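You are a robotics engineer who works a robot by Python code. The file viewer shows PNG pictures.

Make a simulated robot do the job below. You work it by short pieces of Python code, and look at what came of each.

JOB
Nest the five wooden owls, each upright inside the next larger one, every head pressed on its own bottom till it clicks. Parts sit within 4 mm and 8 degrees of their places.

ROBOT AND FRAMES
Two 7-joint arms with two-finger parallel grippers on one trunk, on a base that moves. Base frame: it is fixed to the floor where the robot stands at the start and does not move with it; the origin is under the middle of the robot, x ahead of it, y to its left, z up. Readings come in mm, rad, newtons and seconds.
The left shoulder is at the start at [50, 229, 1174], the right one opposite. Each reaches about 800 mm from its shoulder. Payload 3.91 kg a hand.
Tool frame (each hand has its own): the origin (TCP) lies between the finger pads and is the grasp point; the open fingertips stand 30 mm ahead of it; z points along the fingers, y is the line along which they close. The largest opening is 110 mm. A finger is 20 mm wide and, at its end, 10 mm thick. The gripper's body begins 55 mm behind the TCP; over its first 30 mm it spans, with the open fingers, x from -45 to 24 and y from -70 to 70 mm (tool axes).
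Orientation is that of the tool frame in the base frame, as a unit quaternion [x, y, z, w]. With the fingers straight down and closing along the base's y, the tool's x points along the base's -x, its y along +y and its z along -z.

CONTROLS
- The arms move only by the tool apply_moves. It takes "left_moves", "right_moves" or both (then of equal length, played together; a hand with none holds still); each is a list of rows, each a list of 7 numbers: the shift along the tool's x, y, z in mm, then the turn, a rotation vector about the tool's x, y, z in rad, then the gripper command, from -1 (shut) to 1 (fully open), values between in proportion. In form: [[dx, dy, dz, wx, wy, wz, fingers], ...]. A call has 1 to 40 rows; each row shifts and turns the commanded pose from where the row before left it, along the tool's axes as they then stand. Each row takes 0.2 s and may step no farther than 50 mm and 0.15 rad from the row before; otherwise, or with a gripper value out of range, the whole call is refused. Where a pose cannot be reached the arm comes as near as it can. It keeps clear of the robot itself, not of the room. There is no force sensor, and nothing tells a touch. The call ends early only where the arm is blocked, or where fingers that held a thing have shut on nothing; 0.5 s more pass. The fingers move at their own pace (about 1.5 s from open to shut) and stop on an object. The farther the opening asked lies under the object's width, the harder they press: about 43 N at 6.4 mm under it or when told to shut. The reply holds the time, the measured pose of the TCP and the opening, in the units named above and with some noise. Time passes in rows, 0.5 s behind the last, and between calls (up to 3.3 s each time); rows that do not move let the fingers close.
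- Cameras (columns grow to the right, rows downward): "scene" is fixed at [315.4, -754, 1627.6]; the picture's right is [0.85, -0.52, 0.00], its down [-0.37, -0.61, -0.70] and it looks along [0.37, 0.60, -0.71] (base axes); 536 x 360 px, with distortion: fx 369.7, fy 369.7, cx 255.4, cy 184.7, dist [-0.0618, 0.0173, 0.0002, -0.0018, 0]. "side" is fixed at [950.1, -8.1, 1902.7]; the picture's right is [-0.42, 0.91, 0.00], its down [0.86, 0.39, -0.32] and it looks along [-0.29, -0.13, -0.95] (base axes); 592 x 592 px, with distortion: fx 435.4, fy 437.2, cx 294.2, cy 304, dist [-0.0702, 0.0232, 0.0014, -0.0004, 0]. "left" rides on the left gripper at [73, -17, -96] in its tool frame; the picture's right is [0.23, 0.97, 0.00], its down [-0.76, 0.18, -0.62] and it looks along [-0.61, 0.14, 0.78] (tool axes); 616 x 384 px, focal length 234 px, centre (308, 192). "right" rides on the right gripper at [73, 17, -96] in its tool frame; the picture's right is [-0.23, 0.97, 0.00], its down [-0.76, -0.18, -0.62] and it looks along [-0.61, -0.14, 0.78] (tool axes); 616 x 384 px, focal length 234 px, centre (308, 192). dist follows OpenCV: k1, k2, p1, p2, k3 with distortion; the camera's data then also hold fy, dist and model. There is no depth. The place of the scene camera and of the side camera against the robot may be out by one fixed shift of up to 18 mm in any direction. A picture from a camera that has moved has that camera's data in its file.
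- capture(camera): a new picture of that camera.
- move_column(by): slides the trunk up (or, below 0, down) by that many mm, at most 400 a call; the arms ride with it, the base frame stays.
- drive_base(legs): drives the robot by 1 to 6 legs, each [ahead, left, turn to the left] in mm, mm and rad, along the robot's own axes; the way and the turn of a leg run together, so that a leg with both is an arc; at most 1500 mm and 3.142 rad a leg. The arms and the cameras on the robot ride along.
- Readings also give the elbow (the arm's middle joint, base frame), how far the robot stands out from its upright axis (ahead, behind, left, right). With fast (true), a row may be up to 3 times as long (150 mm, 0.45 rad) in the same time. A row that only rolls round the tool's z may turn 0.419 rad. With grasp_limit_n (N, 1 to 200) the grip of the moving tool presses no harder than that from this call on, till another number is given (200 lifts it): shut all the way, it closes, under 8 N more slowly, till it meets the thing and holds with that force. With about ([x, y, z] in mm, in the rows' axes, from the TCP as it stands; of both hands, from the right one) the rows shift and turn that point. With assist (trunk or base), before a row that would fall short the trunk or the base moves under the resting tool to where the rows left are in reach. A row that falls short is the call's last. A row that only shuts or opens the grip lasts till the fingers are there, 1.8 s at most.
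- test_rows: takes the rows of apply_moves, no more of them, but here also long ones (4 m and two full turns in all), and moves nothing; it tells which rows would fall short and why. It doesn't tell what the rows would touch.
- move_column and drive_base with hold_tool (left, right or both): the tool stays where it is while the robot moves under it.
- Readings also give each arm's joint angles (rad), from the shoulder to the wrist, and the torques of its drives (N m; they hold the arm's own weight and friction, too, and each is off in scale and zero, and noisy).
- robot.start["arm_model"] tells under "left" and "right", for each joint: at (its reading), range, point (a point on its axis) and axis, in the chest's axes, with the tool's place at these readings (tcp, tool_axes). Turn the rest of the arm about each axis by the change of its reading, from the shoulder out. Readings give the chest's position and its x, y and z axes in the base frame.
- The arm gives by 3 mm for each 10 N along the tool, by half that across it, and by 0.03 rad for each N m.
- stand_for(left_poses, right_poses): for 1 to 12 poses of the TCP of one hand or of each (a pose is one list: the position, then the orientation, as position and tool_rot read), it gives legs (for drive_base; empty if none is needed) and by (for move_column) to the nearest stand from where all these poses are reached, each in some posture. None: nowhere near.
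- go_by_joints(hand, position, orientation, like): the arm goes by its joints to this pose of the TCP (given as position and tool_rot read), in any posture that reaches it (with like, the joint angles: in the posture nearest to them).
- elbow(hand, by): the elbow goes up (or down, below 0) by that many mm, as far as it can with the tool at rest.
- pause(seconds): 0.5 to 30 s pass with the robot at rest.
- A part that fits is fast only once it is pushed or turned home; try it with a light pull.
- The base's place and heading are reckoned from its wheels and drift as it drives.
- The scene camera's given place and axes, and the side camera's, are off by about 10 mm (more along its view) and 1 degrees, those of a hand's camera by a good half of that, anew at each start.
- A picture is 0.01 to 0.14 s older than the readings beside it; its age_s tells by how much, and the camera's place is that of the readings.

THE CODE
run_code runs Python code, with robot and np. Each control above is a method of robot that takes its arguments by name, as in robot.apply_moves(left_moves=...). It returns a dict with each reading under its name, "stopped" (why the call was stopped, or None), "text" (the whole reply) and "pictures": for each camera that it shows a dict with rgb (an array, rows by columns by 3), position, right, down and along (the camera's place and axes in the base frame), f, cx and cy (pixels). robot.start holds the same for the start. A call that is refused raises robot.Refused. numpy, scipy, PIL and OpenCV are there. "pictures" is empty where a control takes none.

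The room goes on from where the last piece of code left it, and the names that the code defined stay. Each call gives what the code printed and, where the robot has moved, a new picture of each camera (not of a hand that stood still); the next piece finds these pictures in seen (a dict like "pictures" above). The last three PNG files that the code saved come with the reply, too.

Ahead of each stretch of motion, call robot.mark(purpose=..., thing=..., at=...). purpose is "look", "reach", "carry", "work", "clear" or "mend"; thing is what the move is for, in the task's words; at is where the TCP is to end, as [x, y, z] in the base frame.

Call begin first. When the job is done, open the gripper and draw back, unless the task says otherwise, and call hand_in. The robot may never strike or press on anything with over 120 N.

Request:
begin()

```text
The code runs in /workdir/runs/start0.
t: 0.0
left_position: [353.4, 0.8, 1200.3]
left_tool_rot: [0.001, 1.0, -0.001, 0.0]
left_width: 110.0
left_joint angles: [1.958, 0.241, -1.297, 1.681, -1.136, 1.869, -1.581]
left_joint torques: [11.55, 0.96, 5.25, -1.32, 0.1, 0.11, -0.07]
left_elbow: [330.7, 284.9, 1294.5]
right_position: [373.5, -325.3, 1086.8]
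right_tool_rot: [0.0, 1.0, 0.0, 0.001]
right_width: 110.2
right_joint angles: [-0.332, 2.149, 0.408, 2.042, 2.07, -1.346, 0.63]
right_joint torques: [7.66, 6.7, 5.6, -2.83, 0.07, 0.14, -0.01]
right_elbow: [125.9, -484.1, 1332.9]
trunk travel left (down, up): [-394.0, 109.0]
robot x, y, heading: [2.2, 0.8, -0.0]
stands out: [421.0, 295.0, 343.0, 559.0]
chest position: [0.1, -0.1, 1174.2]
chest axes: [[1.0, 0.0, 0.0], [0.0, 1.0, 0.0], [0.0, 0.0, 1.0]]
at 0 s; pictures: scene, right, left, side
```

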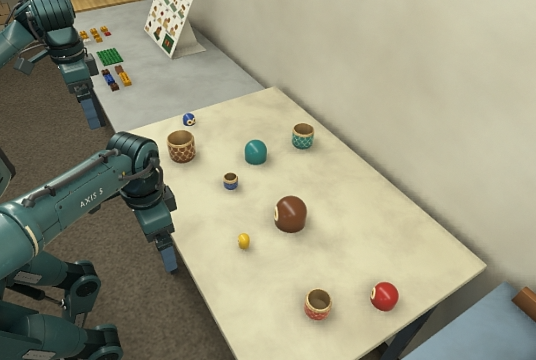

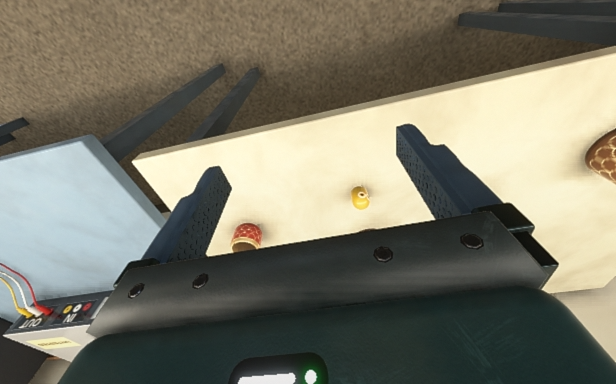

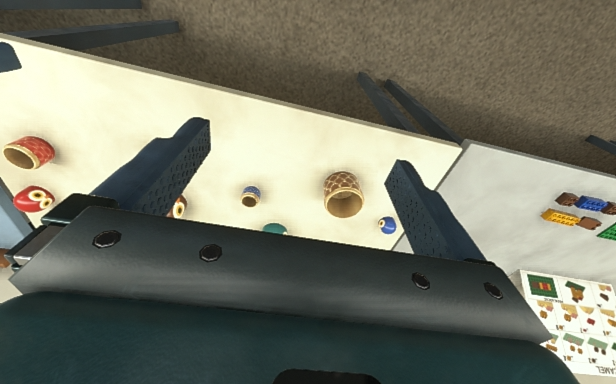

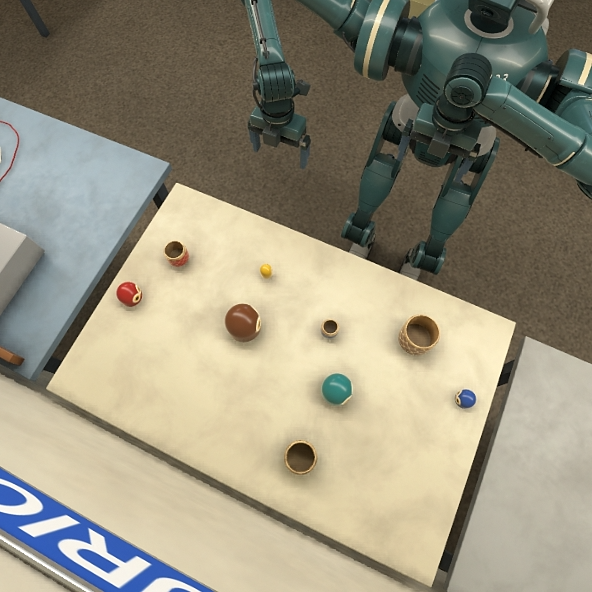

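```python
import numpy as np, cv2
from PIL import Image
S=robot.start
print(S.keys())
print(S['text'][-500:])
for k,v in S['pictures'].items():
    print(k,{a:(b if a!='rgb' else b.shape) for a,b in v.items()})
print(S['arm_model'])
def up(img,box,s,name):
    x0,y0,x1,y1=box
    c=img[y0:y1,x0:x1]
    c=cv2.resize(c,None,fx=s,fy=s,interpolation=cv2.INTER_CUBIC)
    Image.fromarray(c).save(name)
up(S['pictures']['side']['rgb'],(90,210,500,490),4,'a.png')
up(S['pictures']['scene']['rgb'],(150,100,420,330),5,'b.png')
up(S['pictures']['left']['rgb'],(0,100,420,260),4,'c.png')
```

```text
dict_keys(['stopped', 'text', 't', 'left_position', 'left_tool_rot', 'left_width', 'left_joint angles', 'left_joint torques', 'left_elbow', 'right_position', 'right_tool_rot', 'right_width', 'right_joint angles', 'right_joint torques', 'right_elbow', 'trunk travel left (down, up)', 'robot x, y, heading', 'stands out', 'chest position', 'chest axes', 'pictures', 'arm_model'])
294.5]
right_position: [373.5, -325.3, 1086.8]
right_tool_rot: [0.0, 1.0, 0.0, 0.001]
right_width: 110.2
right_joint angles: [-0.332, 2.149, 0.408, 2.042, 2.07, -1.346, 0.63]
right_joint torques: [7.66, 6.7, 5.6, -2.83, 0.07, 0.14, -0.01]
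right_elbow: [125.9, -484.1, 1332.9]
trunk travel left (down, up): [-394.0, 109.0]
robot x, y, heading: [2.2, 0.8, -0.0]
stands out: [421.0, 295.0, 343.0, 559.0]
chest position: [0.1, -0.1, 1174.2]
chest axes: [[1.0, 0.0, 0.0], [0.0, 1.0, 0.0], [0.0, 0.0, 1.0]]
scene {'position': array([ 315.4, -754. , 1627.6]), 'right': array([ 0.8548, -0.5189,  0.    ]), 'down': array([-0.3681, -0.6064, -0.7048]), 'along': array([ 0.3657,  0.6025, -0.7094]), 'f': 369.7, 'cx': 255.4, 'cy': 184.7, 'fy': 369.7, 'dist': array([-0.0618,  0.0173,  0.0002, -0.0018,  0.    ]), 'model': 'radial', 'age_s': 0.107, 'rgb': (360, 536, 3)}
right {'position': array([ 302.1, -308.4, 1183.7]), 'right': array([2.282e-01, 9.736e-01, 7.000e-04]), 'down': array([ 0.7591, -0.1783,  0.6261]), 'along': array([ 0.6096, -0.1424, -0.7798]), 'f': 234.1, 'cx': 308.0, 'cy': 192.0, 'age_s': 0.126, 'rgb': (384, 616, 3)}
left {'position': array([ 279.1,  -16.8, 1297.2]), 'right': array([-2.279e-01,  9.737e-01, -8.000e-04]), 'down': array([0.7623, 0.1789, 0.6221]), 'along': array([ 0.6058,  0.1412, -0.783 ]), 'f': 234.1, 'cx': 308.0, 'cy': 192.0, 'age_s': 0.108, 'rgb': (384, 616, 3)}
side {'position': array([ 950.1,   -8.1, 1902.7]), 'right': array([-0.4162,  0.9093,  0.    ]), 'down': array([ 0.8606,  0.3939, -0.3228]), 'along': array([-0.2935, -0.1344, -0.9465]), 'f': 435.4, 'cx': 294.2, 'cy': 304.0, 'fy': 437.2, 'dist': array([-0.0702,  0.0232,  0.0014, -0.0004,  0.    ]), 'model': 'radial', 'age_s': 0.113, 'rgb': (592, 592, 3)}
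{'left': {'at': [1.95843, 0.24051, -1.29678, 1.68093, -1.13603, 1.86925, -1.58197], 'range': [[-1.15192, 2.96706], [-0.40143, 2.56563], [-2.56563, 2.56563], [0.03491, 2.51327], [-2.86234, 2.86234], [-2.00713, 2.00713], [-3.00197, 3.00197]], 'point': [[50.0, 164.6, 0.0], [50.0, 229.0, 0.0], [133.6, 251.2, 34.1], [330.9, 284.1, 120.6], [350.1, 195.1, 156.9], [352.2, 0.2, 217.1], [352.2, 0.1, 162.1]], 'axis': [[0.0, -1.0, 0.0], [-0.378, 0.0, 0.9258], [-0.8991, -0.2382, -0.3672], [0.4236, -0.2628, -0.8669], [-0.0106, 0.9555, -0.2949], [0.9999, 0.0109, -0.0005], [0.0005, 0.0009, 1.0]], 'slides': [False, False, False, False, False, False, False], 'tcp': [352.1, 0.0, 27.1], 'tool_axes': [[-1.0, 0.0004, 0.0005], [0.0004, 1.0, -0.0009], [-0.0005, -0.0009, -1.0]]}, 'right': {'at': [-0.33179, 2.14885, 0.40876, 2.04256, 2.06926, -1.34617, 0.63024], 'range': [[-1.15192, 2.96706], [-0.40143, 2.56563], [-2.56563, 2.56563], [0.03491, 2.51327], [-2.86234, 2.86234], [-2.00713, 2.00713], [-3.00197, 3.00197]], 'point': [[50.0, -164.6, 0.0], [50.0, -229.0, 0.0], [66.6, -306.9, 48.0], [124.7, -484.3, 160.5], [212.4, -442.1, 148.6], [373.3, -325.0, 103.6], [373.4, -325.0, 48.6]], 'axis': [[0.0, -1.0, 0.0], [-0.9454, 0.0, 0.3258], [0.178, -0.8375, 0.5166], [-0.1255, 0.5014, 0.8561], [0.7885, 0.5741, -0.2207], [0.5888, -0.8083, 0.0013], [0.0025, 0.0002, -1.0]], 'slides': [False, False, False, False, False, False, False], 'tcp': [373.8, -325.0, -86.4], 'tool_axes': [[-1.0, 0.0007, -0.0025], [0.0007, 1.0, 0.0002], [0.0025, 0.0002, -1.0]]}}
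at 0 s; pictures: a.png, b.png, c.png
```

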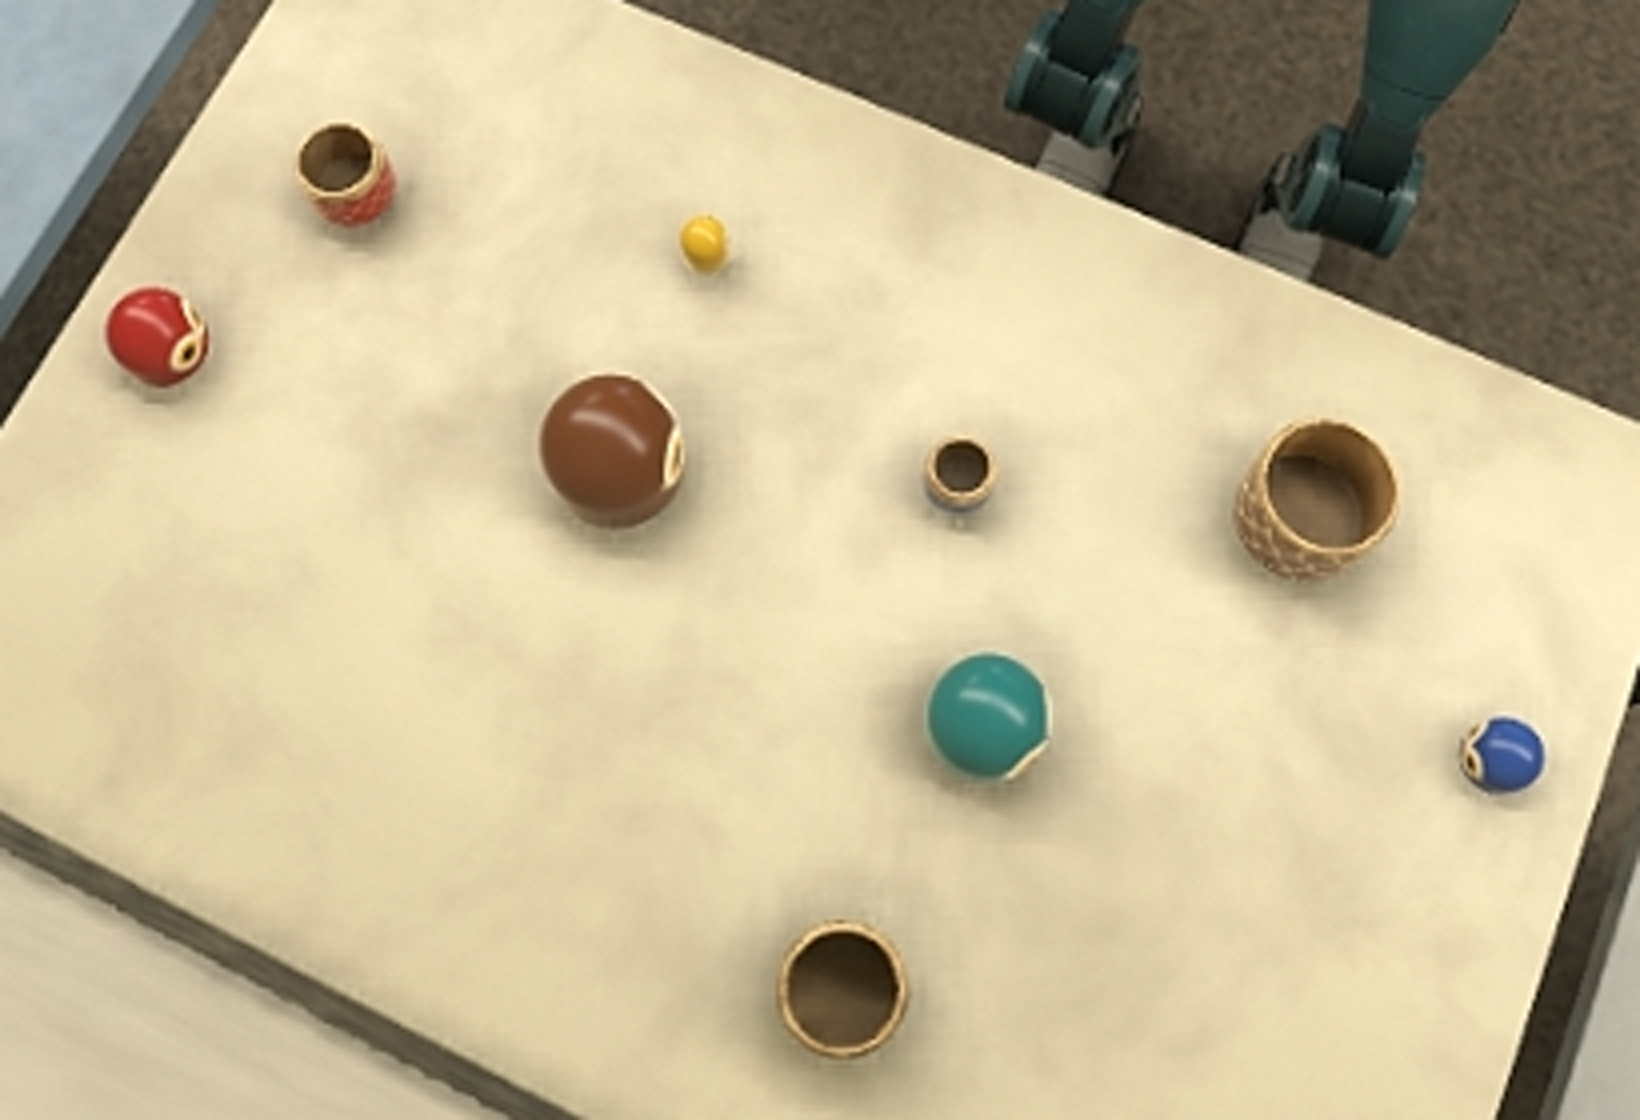

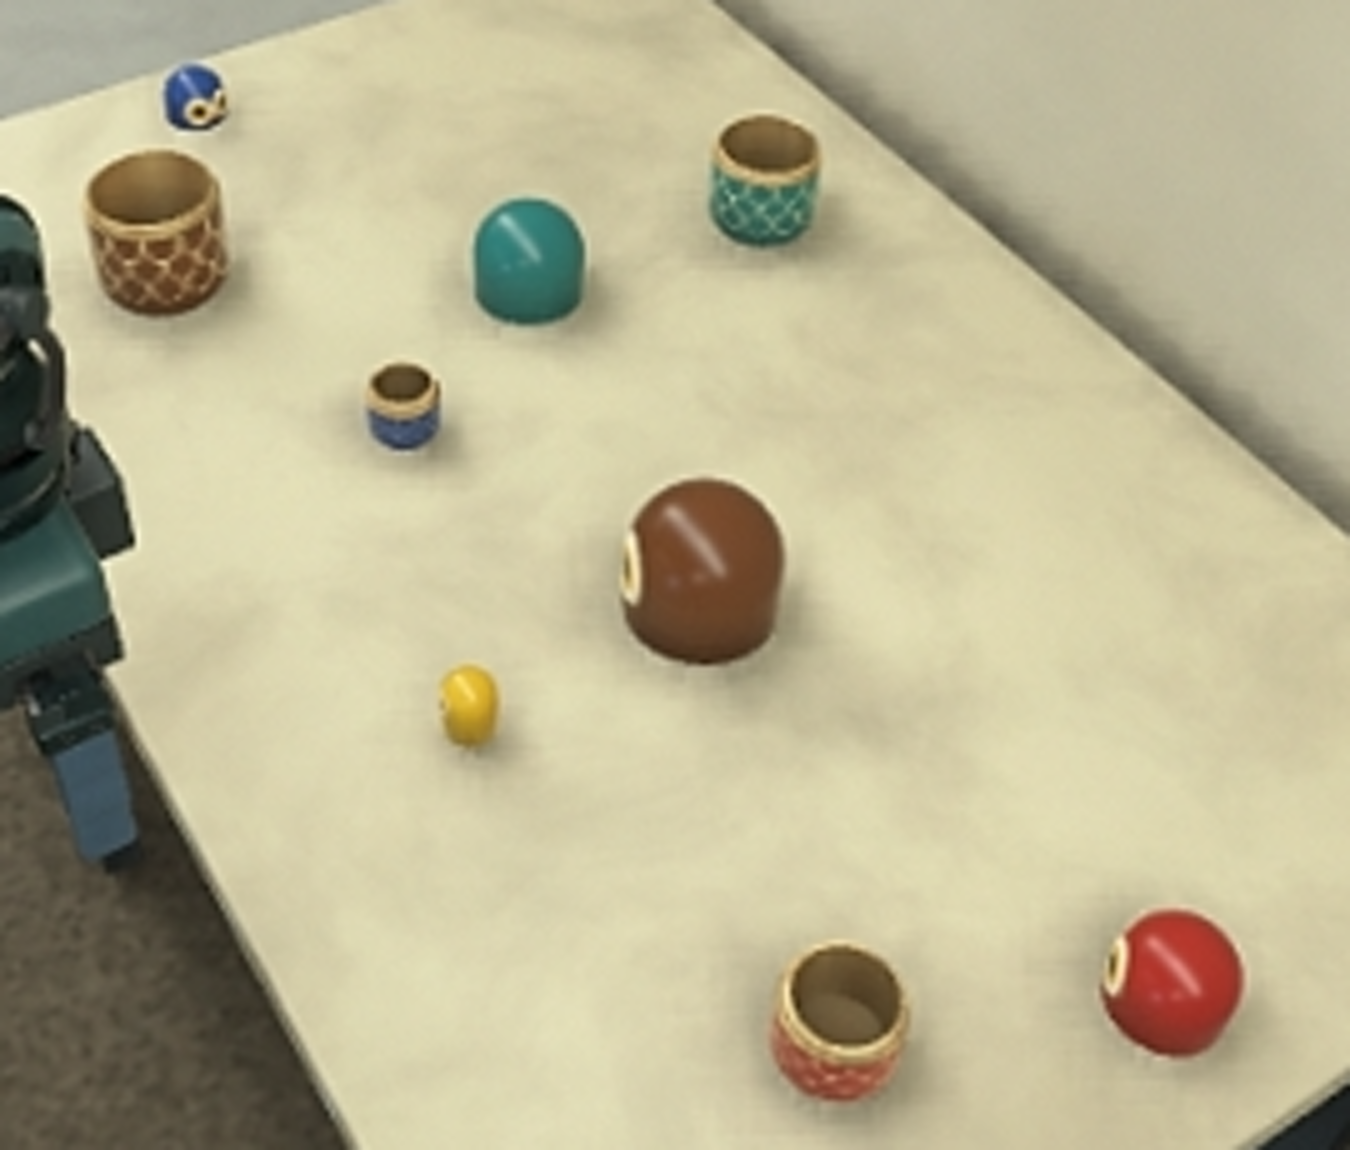

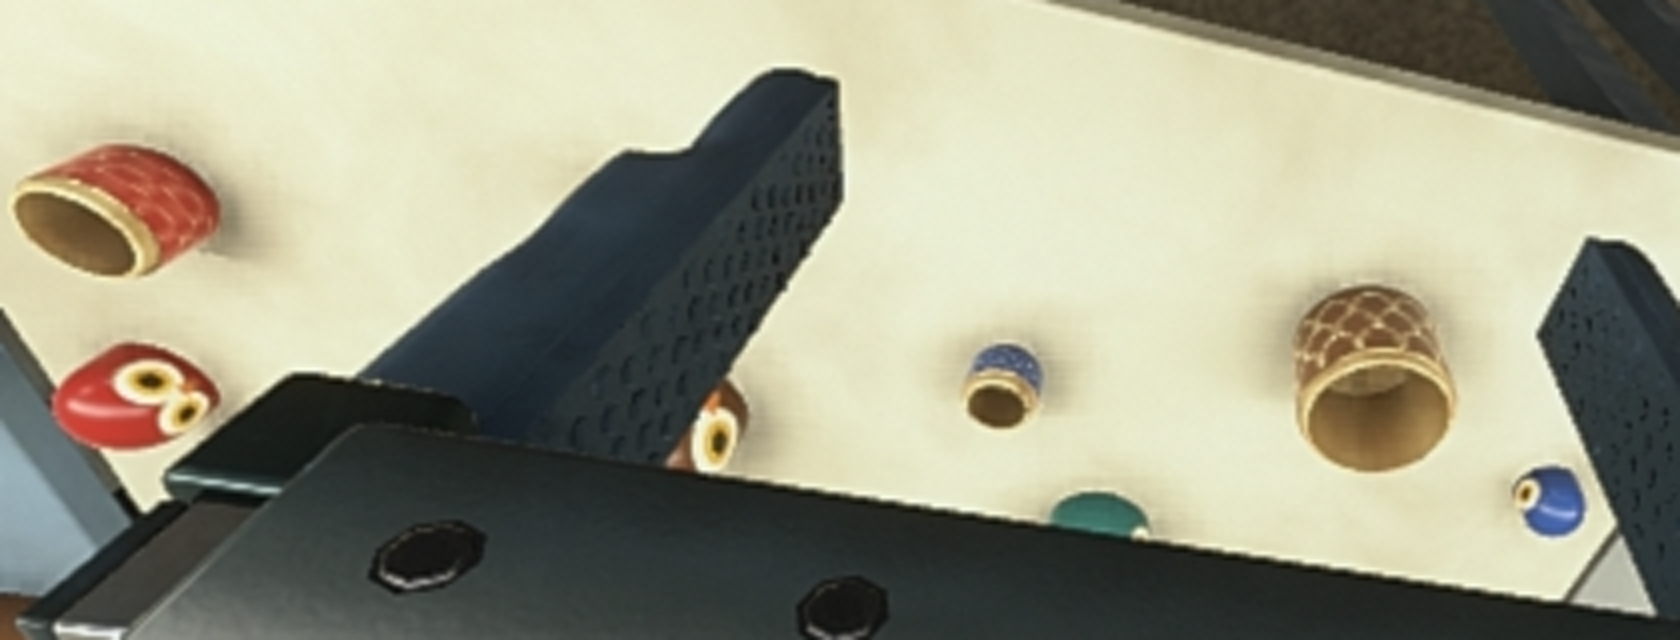

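```python
from scipy.spatial.transform import Rotation as Rot
from scipy.optimize import least_squares
def cap(cam,n=4):
    ims=[];ps=[];rs=[]
    for i in range(n):
        r=robot.capture(camera=cam); p=r['pictures'][cam]; ims.append(p['rgb'].astype(np.float32)); ps.append(p); rs.append(r)
    p=dict(ps[0]); p['rgb']=np.clip(np.mean(ims,0)+.5,0,255).astype(np.uint8)
    for k in ('position','right','down','along'): p[k]=np.mean([q[k] for q in ps],0)
    p['reads']=[{k:v for k,v in r.items() if k!='pictures'} for r in rs]
    return p
P0={c:cap(c) for c in ('scene','side','left','right')}
print(P0['left']['reads'])
def camR(p): 
    M=np.array([p['right'],p['down'],p['along']]).T
    u,s,vt=np.linalg.svd(M); return u@vt
def Kd(p):
    return np.array([[p['f'],0,p['cx']],[0,p.get('fy',p['f']),p['cy']],[0,0,1.]]), np.array(p.get('dist',np.zeros(5)),float)
def ray(p,uv):
    K,d=Kd(p)
    x=cv2.undistortPoints(np.array(uv,float).reshape(-1,1,2),K,d).reshape(-1,2)
    v=np.c_[x,np.ones(len(x))]@camR(p).T
    return (v/np.linalg.norm(v,axis=1,keepdims=True)).squeeze()
def proj(p,X):
    X=np.atleast_2d(X); K,d=Kd(p)
    c=(X-p['position'])@camR(p)
    x=c[:,0]/c[:,2]; y=c[:,1]/c[:,2]; r2=x*x+y*y
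    k=1+d[0]*r2+d[1]*r2*r2
    xd=x*k+2*d[2]*x*y+d[3]*(r2+2*x*x); yd=y*k+d[2]*(r2+2*y*y)+2*d[3]*x*y
    return np.c_[K[0,0]*xd+K[0,2],K[1,1]*yd+K[1,2]]
def tri(obs):
    A=np.zeros((3,3));b=np.zeros(3)
    for p,uv in obs:
        v=ray(p,uv); M=np.eye(3)-np.outer(v,v); A+=M; b+=M@p['position']
    X=np.linalg.solve(A,b)
    return X,[np.round(proj(p,X)[0]-uv,1) for p,uv in obs]
sa=lambda x,y:(90+(x+.5)/4-.5,210+(y+.5)/4-.5)
sb=lambda x,y:(150+(x+.5)/5-.5,100+(y+.5)/5-.5)
sc=lambda x,y:((x+.5)/4-.5,100+(y+.5)/4-.5)
ob={'redB':[('side',sa(338,160)),('scene',sb(843,997)),('left',sc(78,233))],
'blueB':[('side',sa(961,466)),('scene',sb(404,383)),('left',sc(999,404))],
'brownB':[('side',sa(1332,487)),('scene',sb(154,190)),('left',sc(1377,415))],
'tealB':[('side',sa(843,990)),('scene',sb(767,144))],
'yellow':[('side',sa(705,243)),('scene',sb(469,705)),('right',(360,197))],
'redH':[('side',sa(158,336)),('scene',sb(1172,982)),('left',sc(135,396))],
'blueH':[('side',sa(1503,755)),('scene',sb(195,97)),('left',sc(1549,500))],
'brownH':[('side',sa(613,450)),('scene',sb(703,570))],
'tealH':[('side',sa(989,716)),('scene',sb(529,260))],
'c1':[('side',(176,183)),('right',(132,158))],
'c2':[('side',(515,323)),('left',(463,148))],
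'c3':[('side',(47,388)),('scene',(486,266))],
'c4':[('side',(433,586)),('scene',(273,87))]}
for k,o in ob.items():
    X,e=tri([(P0[c],uv) for c,uv in o]); print(k,X.round(1),e)
```

```text
[{'stopped': None, 'text': 'taken', 'taken': ''}, {'stopped': None, 'text': 'taken', 'taken': ''}, {'stopped': None, 'text': 'taken', 'taken': ''}, {'stopped': None, 'text': 'taken', 'taken': ''}]
redB [ 629.  -498.8  900.4] [array([-1.8, -2.8]), array([ 0.5, -1. ]), array([ 6.3, -0.1])]
blueB [651.2 -59.5 889. ] [array([-3.6, -1.5]), array([-0.5,  0.1]), array([3.9, 1. ])]
brownB [585.7 144.1 919.8] [array([-5. , -0.1]), array([-0.9,  0.2]), array([4.6, 1.5])]
tealB [956.2   6.6 900.8] [array([-1.2,  0.6]), array([-0.9, -0.1])]
yellow [ 577.5 -268.2  870. ] [array([-3.2, -1.3]), array([0.8, 1.1]), array([ 6.6, -1.9])]
redH [ 774.6 -560.1  868.8] [array([-2.4, -3.2]), array([ 0.6, -1.3]), array([ 5.9, -0.8])]
blueH [677.2 303.3 861.4] [array([-4.6,  0.1]), array([-0.4, -0. ]), array([3.7, 0.8])]
brownH [ 727.2 -251.6  870.7] [array([-0.7,  0.3]), array([-0.7, -0.1])]
tealH [781.6  21.6 867.5] [array([-1.5,  0.8]), array([-1.3, -0.2])]
c1 [ 428.6 -623.8  849.9] [array([-1.6, -2.2]), array([ 5.5, -0.7])]
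c2 [435.1 373.9 840.6] [array([-3.3,  0.6]), array([4.4, 0.1])]
c3 [1075.4 -631.2  830.9] [array([-1. ,  0.2]), array([-1.,  0.])]
c4 [1085.2  383.1  826.8] [array([-2.3,  1.2]), array([-1.3, -0.3])]
at 0 s; pictures: none, as the robot has not moved
```

```python
def tile(items,name,s=8,cols=4,half=24,grid=True):
    ts=[]
    for img,(u,v),lab in items:
        u=int(round(u));v=int(round(v))
        pad=cv2.copyMakeBorder(img,half,half,half,half,cv2.BORDER_CONSTANT)
        c=pad[v:v+2*half,u:u+2*half]
        c=cv2.resize(c,None,fx=s,fy=s,interpolation=cv2.INTER_CUBIC).copy()
        if grid:
            for i in range(2*half):
                if (u-half+i)%10==0:
                    x=int((i+.5)*s); cv2.line(c,(x,0),(x,8),(255,0,255),1); cv2.putText(c,str(u-half+i),(x-12,20),0,.4,(255,0,255),1)
                if (v-half+i)%10==0:
                    y=int((i+.5)*s); cv2.line(c,(0,y),(8,y),(255,0,255),1); cv2.putText(c,str(v-half+i),(10,y+4),0,.4,(255,0,255),1)
        cv2.putText(c,f'{lab} {u-half},{v-half}',(4,c.shape[0]-6),0,.45,(0,200,255),1)
        ts.append(c)
    while len(ts)%cols: ts.append(np.zeros_like(ts[0]))
    Image.fromarray(np.vstack([np.hstack(ts[i:i+cols]) for i in range(0,len(ts),cols)])).save(name)
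X0={k:tri([(P0[c],uv) for c,uv in o])[0] for k,o in ob.items()}
names=['yellow','blueB','blueH','redB','redH','tealB','tealH','brownB','brownH']
tile([(P0['scene']['rgb'],dict(ob[n])['scene'],n) for n in names],'a.png',s=10,cols=3)
gam=lambda im:(255*(im/255.)**.6).astype(np.uint8)
it=[]
for c in ('left','right'):
    T=np.array(S[c+'_position']);R=Rot.from_quat(S[c+'_tool_rot']).as_matrix()
    for sy in (-1,1):
        pts=proj(P0[c],T+np.array([[10,55*sy,30],[-10,55*sy,30],[10,65*sy,30]])@R.T); print(c,sy,pts.round(1))
        it.append((gam(P0[c]['rgb']),pts[:2].mean(0),c))
tile(it,'b.png',s=12,cols=2)
up(gam(P0['side']['rgb']),(220,0,592,290),4,'c.png')
def onz(p,uv,z):
    v=ray(p,uv); return p['position']+v*((z-p['position'][2])/v[...,2])[...,None] if v.ndim>1 else p['position']+v*(z-p['position'][2])/v[2]
print(onz(P0['side'],(352,256),0),onz(P0['side'],(409,276),0))
```

```text
left -1 [[218.2 127.5]
 [218.3 157.4]
 [199.9 123.6]]
left 1 [[396.3 165.4]
 [382.9 189.5]
 [410.6 168.4]]
right -1 [[218.5 160.1]
 [232.1 185. ]
 [204.  163.2]]
right 1 [[399.2 121.2]
 [398.9 152.1]
 [417.8 117.2]]
[  23.42008155 -126.57906233    0.        ] [  5.85770086 159.04842932   0.        ]
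at 0 s; pictures: a.png, b.png, c.png
```

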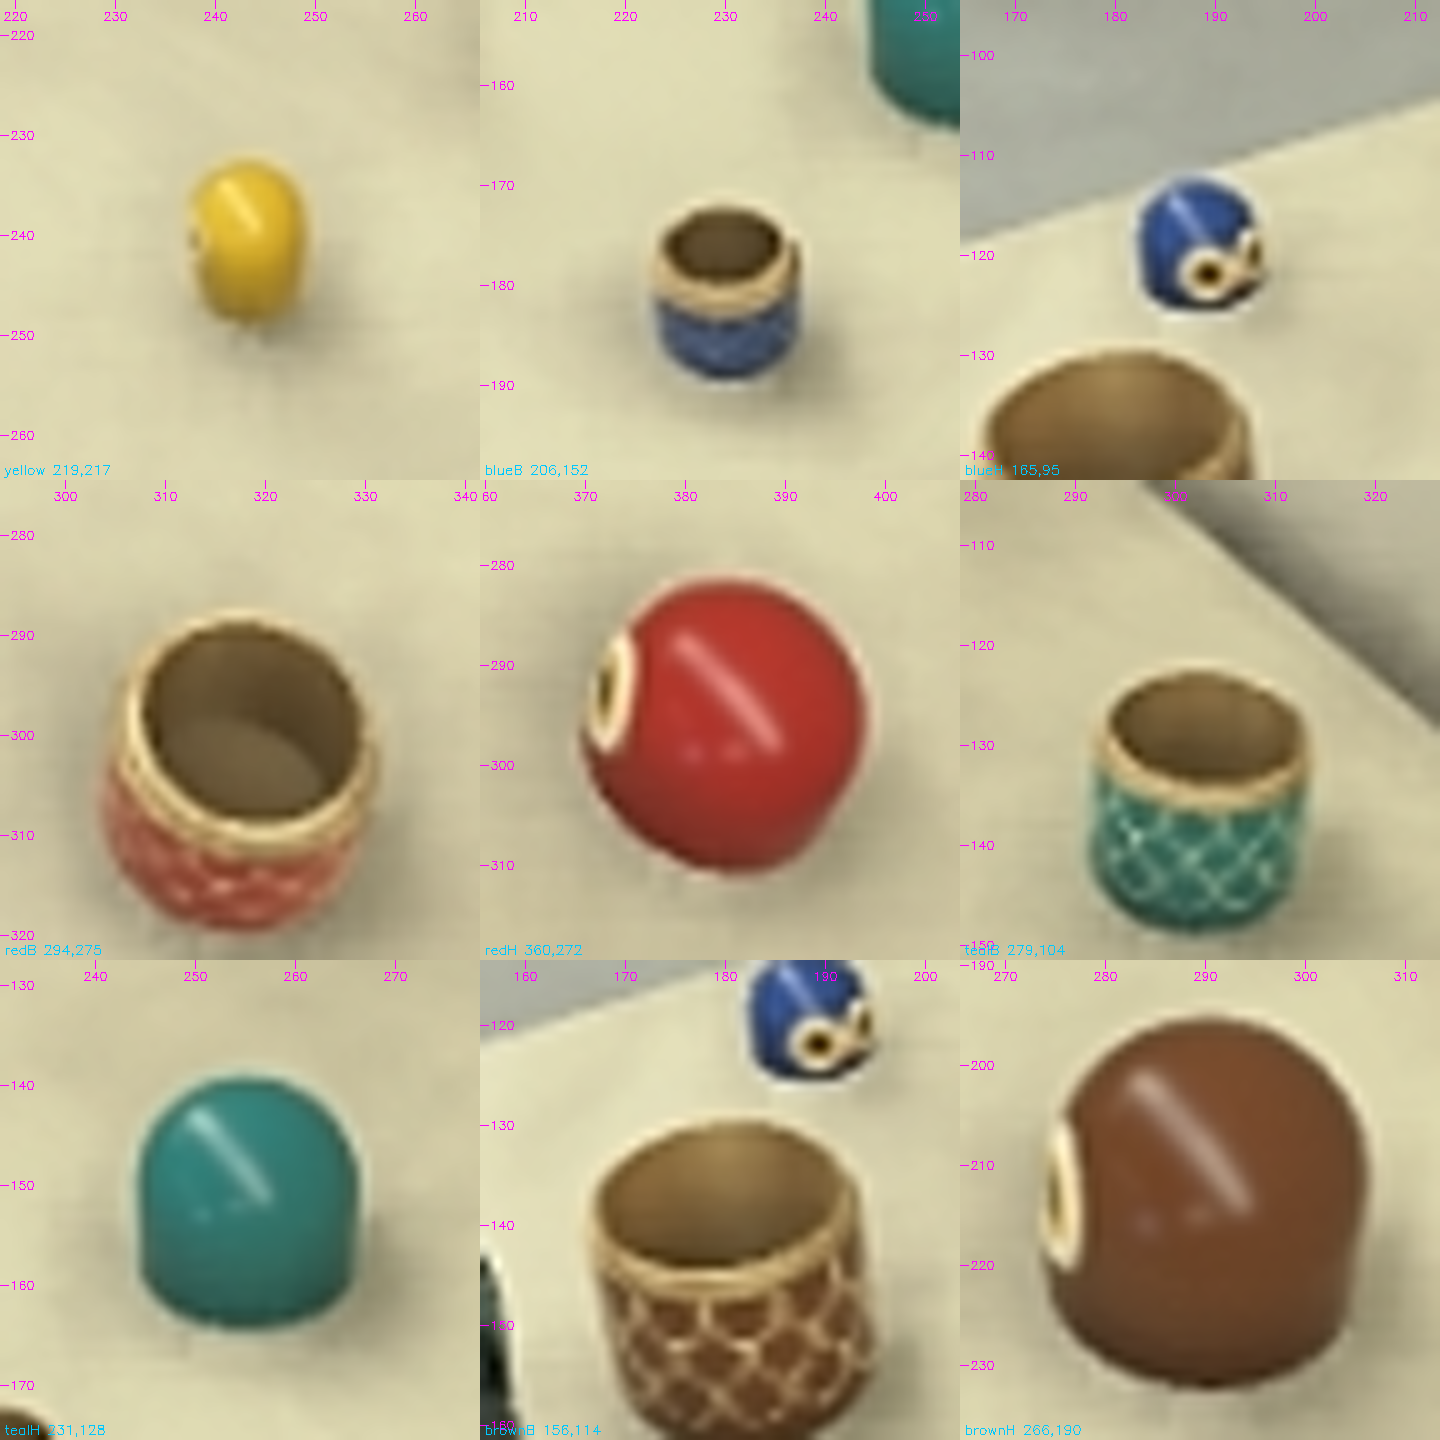

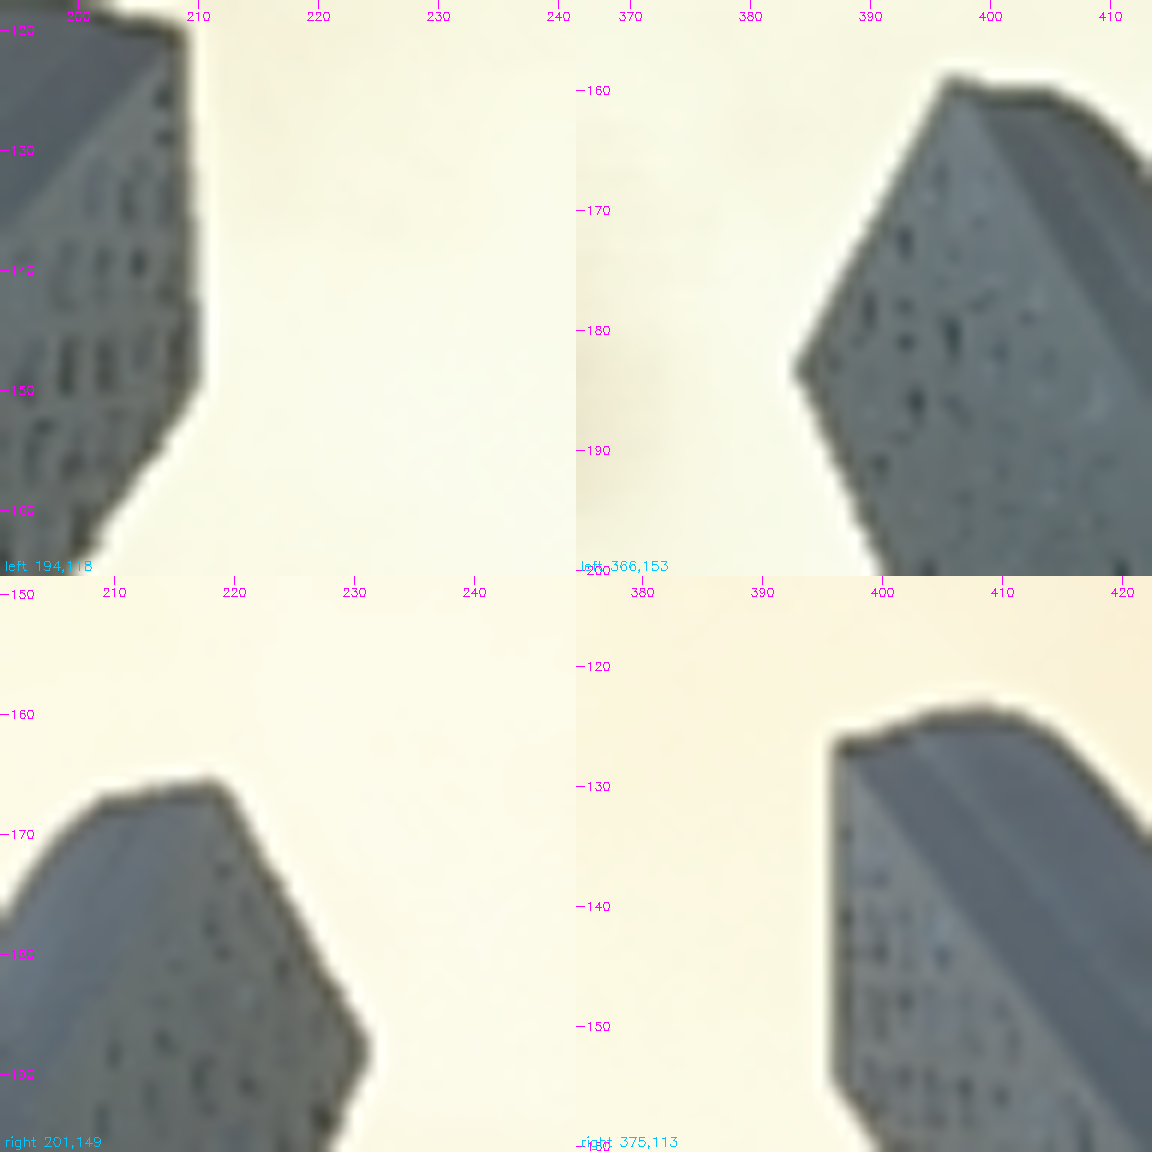

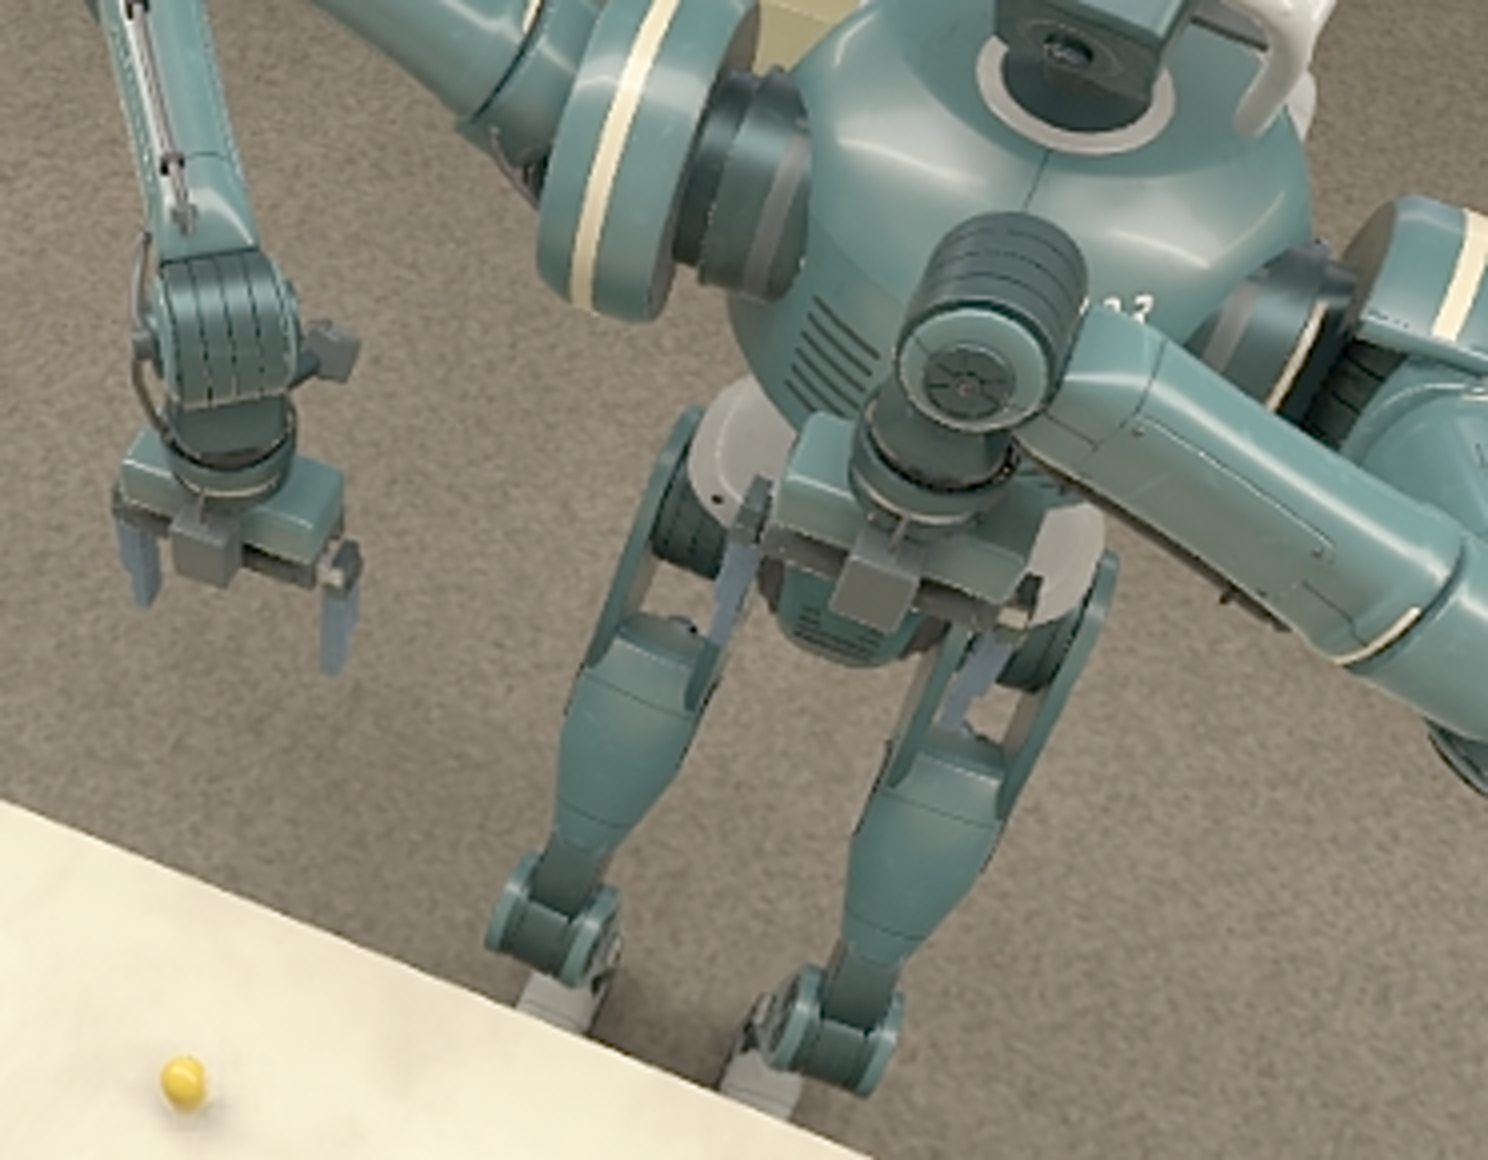

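```python
def ori(yaw=0,tilt=0):
    # yaw about world z (deg), tilt: fingers lean forward (deg)
    return Rot.from_euler('z',yaw,degrees=True)*Rot.from_euler('y',-tilt,degrees=True)*Rot.from_quat([0,1,0,0])
def pose(xy,z,yaw=0,tilt=0): return [float(xy[0]),float(xy[1]),float(z)]+[float(a) for a in ori(yaw,tilt).as_quat()]
def sf(**k):
    try:
        r=robot.stand_for(**k); print({a:b for a,b in r.items() if a not in('pictures',)})
    except Exception as e: print('ERR',e)
sf(left_poses=[pose(X0['tealB'],930)])
sf(right_poses=[pose(X0['tealB'],930)])
sf(right_poses=[pose(X0['tealB'],930,0,20)])
sf(right_poses=[pose(X0[n],900) for n in ('yellow','blueB','redB','redH')])
sf(right_poses=[pose(X0[n],900) for n in ('yellow','blueB','redB','blueH')])
sf(right_poses=[pose(X0[n],900) for n in ('yellow','blueB','redB','redH')],left_poses=[pose(X0[n],900) for n in ('blueH','blueB','redB','redB')])
sf(left_poses=[pose(X0[n],930) for n in ('tealB','tealH','brownB')])
print(tri([(P0['side'],(430,166)),(P0['scene'],(20,200))]))
for z in (700,800,900): print(onz(P0['side'],(432,166),z))
```

```text
{'stopped': None, 'text': 'legs: [[225.0, -75.0, 0.0], [0.0, 0.0, -1.047]]\nby: 0.0', 'legs': [[225.0, -75.0, 0.0], [0.0, 0.0, -1.047]], 'by': 0.0}
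{'stopped': None, 'text': 'legs: [[225.0, 75.0, 0.0], [0.0, 0.0, 1.047]]\nby: 0.0', 'legs': [[225.0, 75.0, 0.0], [0.0, 0.0, 1.047]], 'by': 0.0}
{'stopped': None, 'text': 'legs: [[225.0, 0.0, 0.0], [0.0, 0.0, 1.047]]\nby: 0.0', 'legs': [[225.0, 0.0, 0.0], [0.0, 0.0, 1.047]], 'by': 0.0}
{'stopped': None, 'text': 'legs: [[300.0, -150.0, 0.0]]\nby: 0.0', 'legs': [[300.0, -150.0, 0.0]], 'by': 0.0}
{'stopped': None, 'text': 'legs: [[225.0, 75.0, 0.0], [0.0, 0.0, 0.524]]\nby: 0.0', 'legs': [[225.0, 75.0, 0.0], [0.0, 0.0, 0.524]], 'by': 0.0}
{'stopped': None, 'text': 'legs: None\nby: None', 'legs': None, 'by': None}
{'stopped': None, 'text': 'legs: [[225.0, 0.0, 0.0], [0.0, 0.0, -1.571]]\nby: 0.0', 'legs': [[225.0, 0.0, 0.0], [0.0, 0.0, -1.571]], 'by': 0.0}
(array([153.34402427,  29.18396982, 975.74738871]), [array([ 5.8, -6.5]), array([9.3, 3. ])])
[-53.09820182  36.78396948 700.        ]
[ 30.31397094  33.05203554 800.        ]
[113.72614371  29.3201016  900.        ]
at 0 s; pictures: scene, side
```

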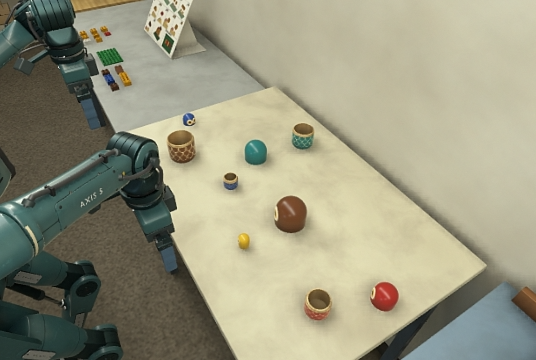

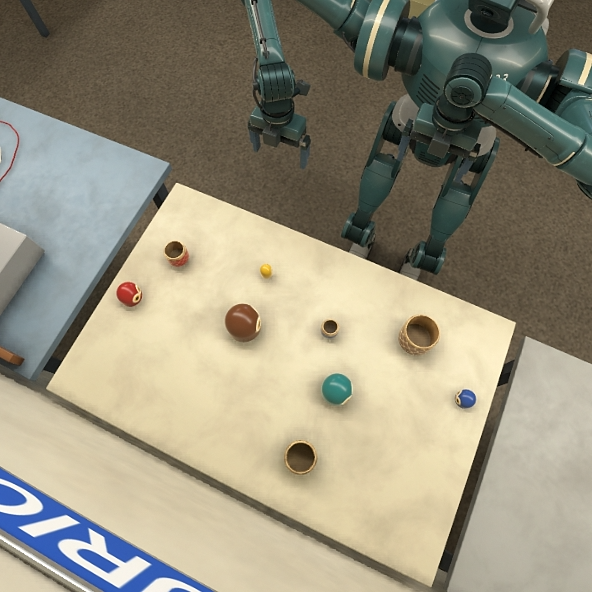

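```python
from scipy.ndimage import map_coordinates, gaussian_filter
from scipy.spatial import ConvexHull
OW=['yellow','blue','red','teal','brown']
par={'zt':838.}; prior={'zt':(838.,30)}
def addp(k,v,s): par[k]=float(v); prior[k]=(float(v),s)
for c,(st,sr) in {'scene':(14,.015),'side':(14,.015),'left':(4,.009),'right':(4,.009)}.items():
    for i in range(3): addp(f'{c}.t{i}',0,st); addp(f'{c}.w{i}',0,sr)
for n in names: addp(n+'.x',X0[n][0],100); addp(n+'.y',X0[n][1],100)
for o,R_,Hh,Hb in zip(OW,(14,21,29,37,44),(45,36,50,60,72),(0,42,56,68,80)):
    addp(o+'.R',R_,10); addp(o+'.Hh',Hh,20); addp(o+'.dome',1.0,.1)
    if o!='yellow': addp(o+'.Hb',Hb,20); addp(o+'.Ri',R_-4.5,10)
addp('fz',30,.7); addp('fx',10,.7)
MOUNT={}
for c in('left','right'):
    T=np.array(S[c+'_position']);R=Rot.from_quat(S[c+'_tool_rot']).as_matrix();p=S['pictures'][c]
    MOUNT[c]=(R.T@(p['position']-T),R.T@camR(p)); print(c,MOUNT[c], p['position'],P0[c]['position'])
def stand_tf(q,s):
    if not s: return np.eye(3),np.zeros(3)
    a=q[f's{s}.a']; R=np.array([[np.cos(a),-np.sin(a),0],[np.sin(a),np.cos(a),0],[0,0,1]]); c=np.array([650,-100,0.])
    return R,c-R@c+np.array([q[f's{s}.x'],q[f's{s}.y'],0])
def truecam(v,q=None):
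    q=q or par; c=v['cam']; p=v['p']
    if 'R0' not in v: v['R0']=camR(p)
    R=v['R0']
    t=np.array([q[f'{c}.t{i}'] for i in range(3)]); w=np.array([q[f'{c}.w{i}'] for i in range(3)])
    pos=p['position']+R@t; R2=R@cv2.Rodrigues(w)[0]
    if c in MOUNT:
        A,b=stand_tf(q,v.get('stand')); pos=A@pos+b; R2=A@R2
    d={k:p[k] for k in('f','cx','cy','fy','dist') if k in p}
    d.update(position=pos,right=R2[:,0],down=R2[:,1],along=R2[:,2],R=R2); return d
def camR(p):
    if 'R' in p: return p['R']
    M=np.array([p['right'],p['down'],p['along']]).T
    u,s,vt=np.linalg.svd(M); return u@vt
def toolpose(v,q=None):
    q=q or par
    t,Rm=MOUNT[v['cam']]; R=camR(v['p'])@Rm.T; T=v['p']['position']-R@t
    A,b=stand_tf(q,v.get('stand')); return A@T+b,A@R
TH=np.linspace(0,2*np.pi,96,endpoint=False); CS=np.c_[np.cos(TH),np.sin(TH),0*TH]
def circ(x,y,z,r): return CS*r+np.array([x,y,z])
def headpts(R,H,k,r0=None):
    ph=np.linspace(0,np.pi/2,20)
    rr=np.r_[R if r0 is None else r0,R*np.cos(ph)]; zz=np.r_[0,H-k*R+k*R*np.sin(ph)]
    return (CS[None]*rr[:,None,None]+np.array([0,0,1.])*zz[:,None,None]).reshape(-1,3)
addp('yellow.r0',12,2)
def feat(n):
    if n.endswith('B'):
        o=n[:-1]; return lambda q:circ(q[n+'.x'],q[n+'.y'],q['zt']+q[o+'.Hb'],q[o+'.Ri'])
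    o=n[:-1] if n.endswith('H') else n
    return lambda q:headpts(q[o+'.R'],q[o+'.Hh'],q[o+'.dome'],q.get(o+'.r0'))+np.array([q[n+'.x'],q[n+'.y'],q['zt']])
def contour(uv,N=48):
    h=uv[ConvexHull(uv).vertices]; h=np.vstack([h,h[:1]])
    seg=np.diff(h,axis=0); L=np.linalg.norm(seg,axis=1); cs=np.r_[0,np.cumsum(L)]
    s=np.linspace(0,cs[-1],N,endpoint=False); i=np.searchsorted(cs,s,side='right')-1
    pts=h[i]+seg[i]*((s-cs[i])/L[i])[:,None]; nn=np.c_[seg[i,1],-seg[i,0]]/L[i][:,None]
    if np.mean(np.sum((pts-pts.mean(0))*nn,1))<0: nn=-nn
    return pts,nn
def edges(g,pts,nn,w=2.5,thr=8):
    s=np.arange(-w,w+.01,.125)
    P=pts[:,None]+nn[:,None]*s[None,:,None]
    f=lambda P:map_coordinates(g,[P[...,1],P[...,0]],order=3,mode='nearest')
    G=f(P+nn[:,None]*.6)-f(P-nn[:,None]*.6)
    j=G.argmax(1); e=pts+nn*s[j][:,None]
    ok=(G.max(1)>thr)&(j>0)&(j<len(s)-1)&(e[:,0]>2)&(e[:,1]>2)&(e[:,0]<g.shape[1]-3)&(e[:,1]<g.shape[0]-3)
    return e[ok],nn[ok]
def chan(img,n):
    f=img.astype(float)
    if n.startswith('yellow'): return f[...,2]
    if n=='redH': return f[...,1]
    if n=='tealH': return f[...,0]
    return f@np.array([.3,.59,.11])
views={c+'0':dict(cam=c,p=P0[c],stand=0) for c in P0}
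EO={}  # (view,name)->(func,pts,normals,sigma)
PO={}  # (view,name)->(func,uv,sigma)
class Rec(dict):
    def __init__(s,*a): super().__init__(*a); s.used=set()
    def __getitem__(s,k): s.used.add(k); return super().__getitem__(k)
    def get(s,k,d=None):
        return s[k] if k in s else d
def blocks(sel=None):
    B=[]
    for (vn,n),(f,e,nn,sg) in EO.items():
        if len(e) and (sel is None or sel(vn,n)): B.append(((vn,n),lambda q,vn=vn,f=f,e=e,nn=nn,sg=sg:((e*nn).sum(1)-(proj(truecam(views[vn],q),f(q))@nn.T).max(0))/sg))
    for (vn,n),(f,uv,sg) in PO.items():
        if sel is None or sel(vn,n): B.append(((vn,n),lambda q,vn=vn,f=f,uv=uv,sg=sg:((proj(truecam(views[vn],q),f(q))-uv)/sg).ravel()))
    for n,f in XO.items():
        if sel is None or sel('x',n): B.append((('x',n),lambda q,f=f:np.atleast_1d(f(q))))
    return B
XO={}; sig={}
def solve(free=None,it=6,sel=None,verbose=False):
    B=blocks(sel); keys=[k for k in par if free is None or free(k)]; ix={k:i for i,k in enumerate(keys)}
    for _ in range(it):
        H=np.diag([1/prior[k][1]**2 for k in keys]); g=np.array([(par[k]-prior[k][0])/prior[k][1]**2 for k in keys])
        for nm,f in B:
            q=Rec(par); r=f(q); u=[k for k in q.used if k in ix]
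            if not u: continue
            J=np.zeros((len(r),len(u))); q=dict(par)
            for j,k in enumerate(u):
                h=min(prior[k][1]*.01,.02); q[k]=par[k]+h; J[:,j]=(f(q)-r)/h; q[k]=par[k]
            w=1/(1+(r/1.5)**2) if nm[0]!='x' else np.ones(len(r)); I=[ix[k] for k in u]
            H[np.ix_(I,I)]+=J.T@(J*w[:,None]); g[I]+=J.T@(w*r)
        d=np.linalg.solve(H,-g)
        for k,x in zip(keys,d): par[k]+=x
    C=np.linalg.inv(H); sig.update({k:C[i,i]**.5 for k,i in ix.items()})
    if verbose: print(' | '.join(f'{a}:{b} n{len(r)} {np.median(np.abs(r)):.2f}' for (a,b),r in((nm,f(par)) for nm,f in B)))
def show(pref=None):
    print('; '.join(f'{k}={v:.4f}' if prior[k][1]<.05 else f'{k}={v:.2f}±{sig.get(k,0):.2f}' for k,v in par.items() if pref is None or k.startswith(pref)))
def fingers(vn,wd=110):
    def f(q):
        T,R=toolpose(views[vn],q); a=q['fx'];z=q['fz']
        return T+np.array([[a,-wd/2,z],[-a,-wd/2,z],[a,wd/2,z],[-a,wd/2,z]])@R.T
    return f
PO['left0','fing']=(fingers('left0'),np.array([[209.2,119.8],[210.3,149.5],[396.3,158.4],[383.6,183.3]]),.5)
PO['right0','fing']=(fingers('right0'),np.array([[219,165.3],[231.5,188.3],[386.8,126],[386.8,154.8]]),.5)
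for c in('left0','right0'): print(proj(truecam(views[c]),fingers(c)(par)).round(1))
tile([(gam(P0['right']['rgb']),(400,140),'r'),(gam(P0['right']['rgb']),(225,175),'r'),(gam(P0['left']['rgb']),(210,135),'l'),(gam(P0['left']['rgb']),(392,172),'l')],'a.png',s=12,cols=2)
```

```text
left (array([ 74.26445767, -17.94232892, -96.86445767]), array([[ 0.22984708, -0.76190739, -0.60553071],
       [ 0.97322605,  0.17918748,  0.14395455],
       [-0.00117651, -0.62240579,  0.78269384]])) [ 279.1  -16.8 1297.2] [ 279.1  -16.8 1297.2]
right (array([ 71.20605739,  16.9       , -97.04260606]), array([[-2.28199724e-01, -7.60362031e-01, -6.08090838e-01],
       [ 9.73614323e-01, -1.78339631e-01, -1.42373195e-01],
       [-1.91524176e-04, -6.24535473e-01,  7.80996419e-01]])) [ 302.1 -308.4 1183.7] [ 302.1 -308.4 1183.7]
[[218.2 127.5]
 [218.3 157.4]
 [396.3 165.4]
 [382.9 189.5]]
[[218.5 160.1]
 [232.1 185. ]
 [399.2 121.2]
 [398.9 152.1]]
at 0 s; pictures: a.png
```

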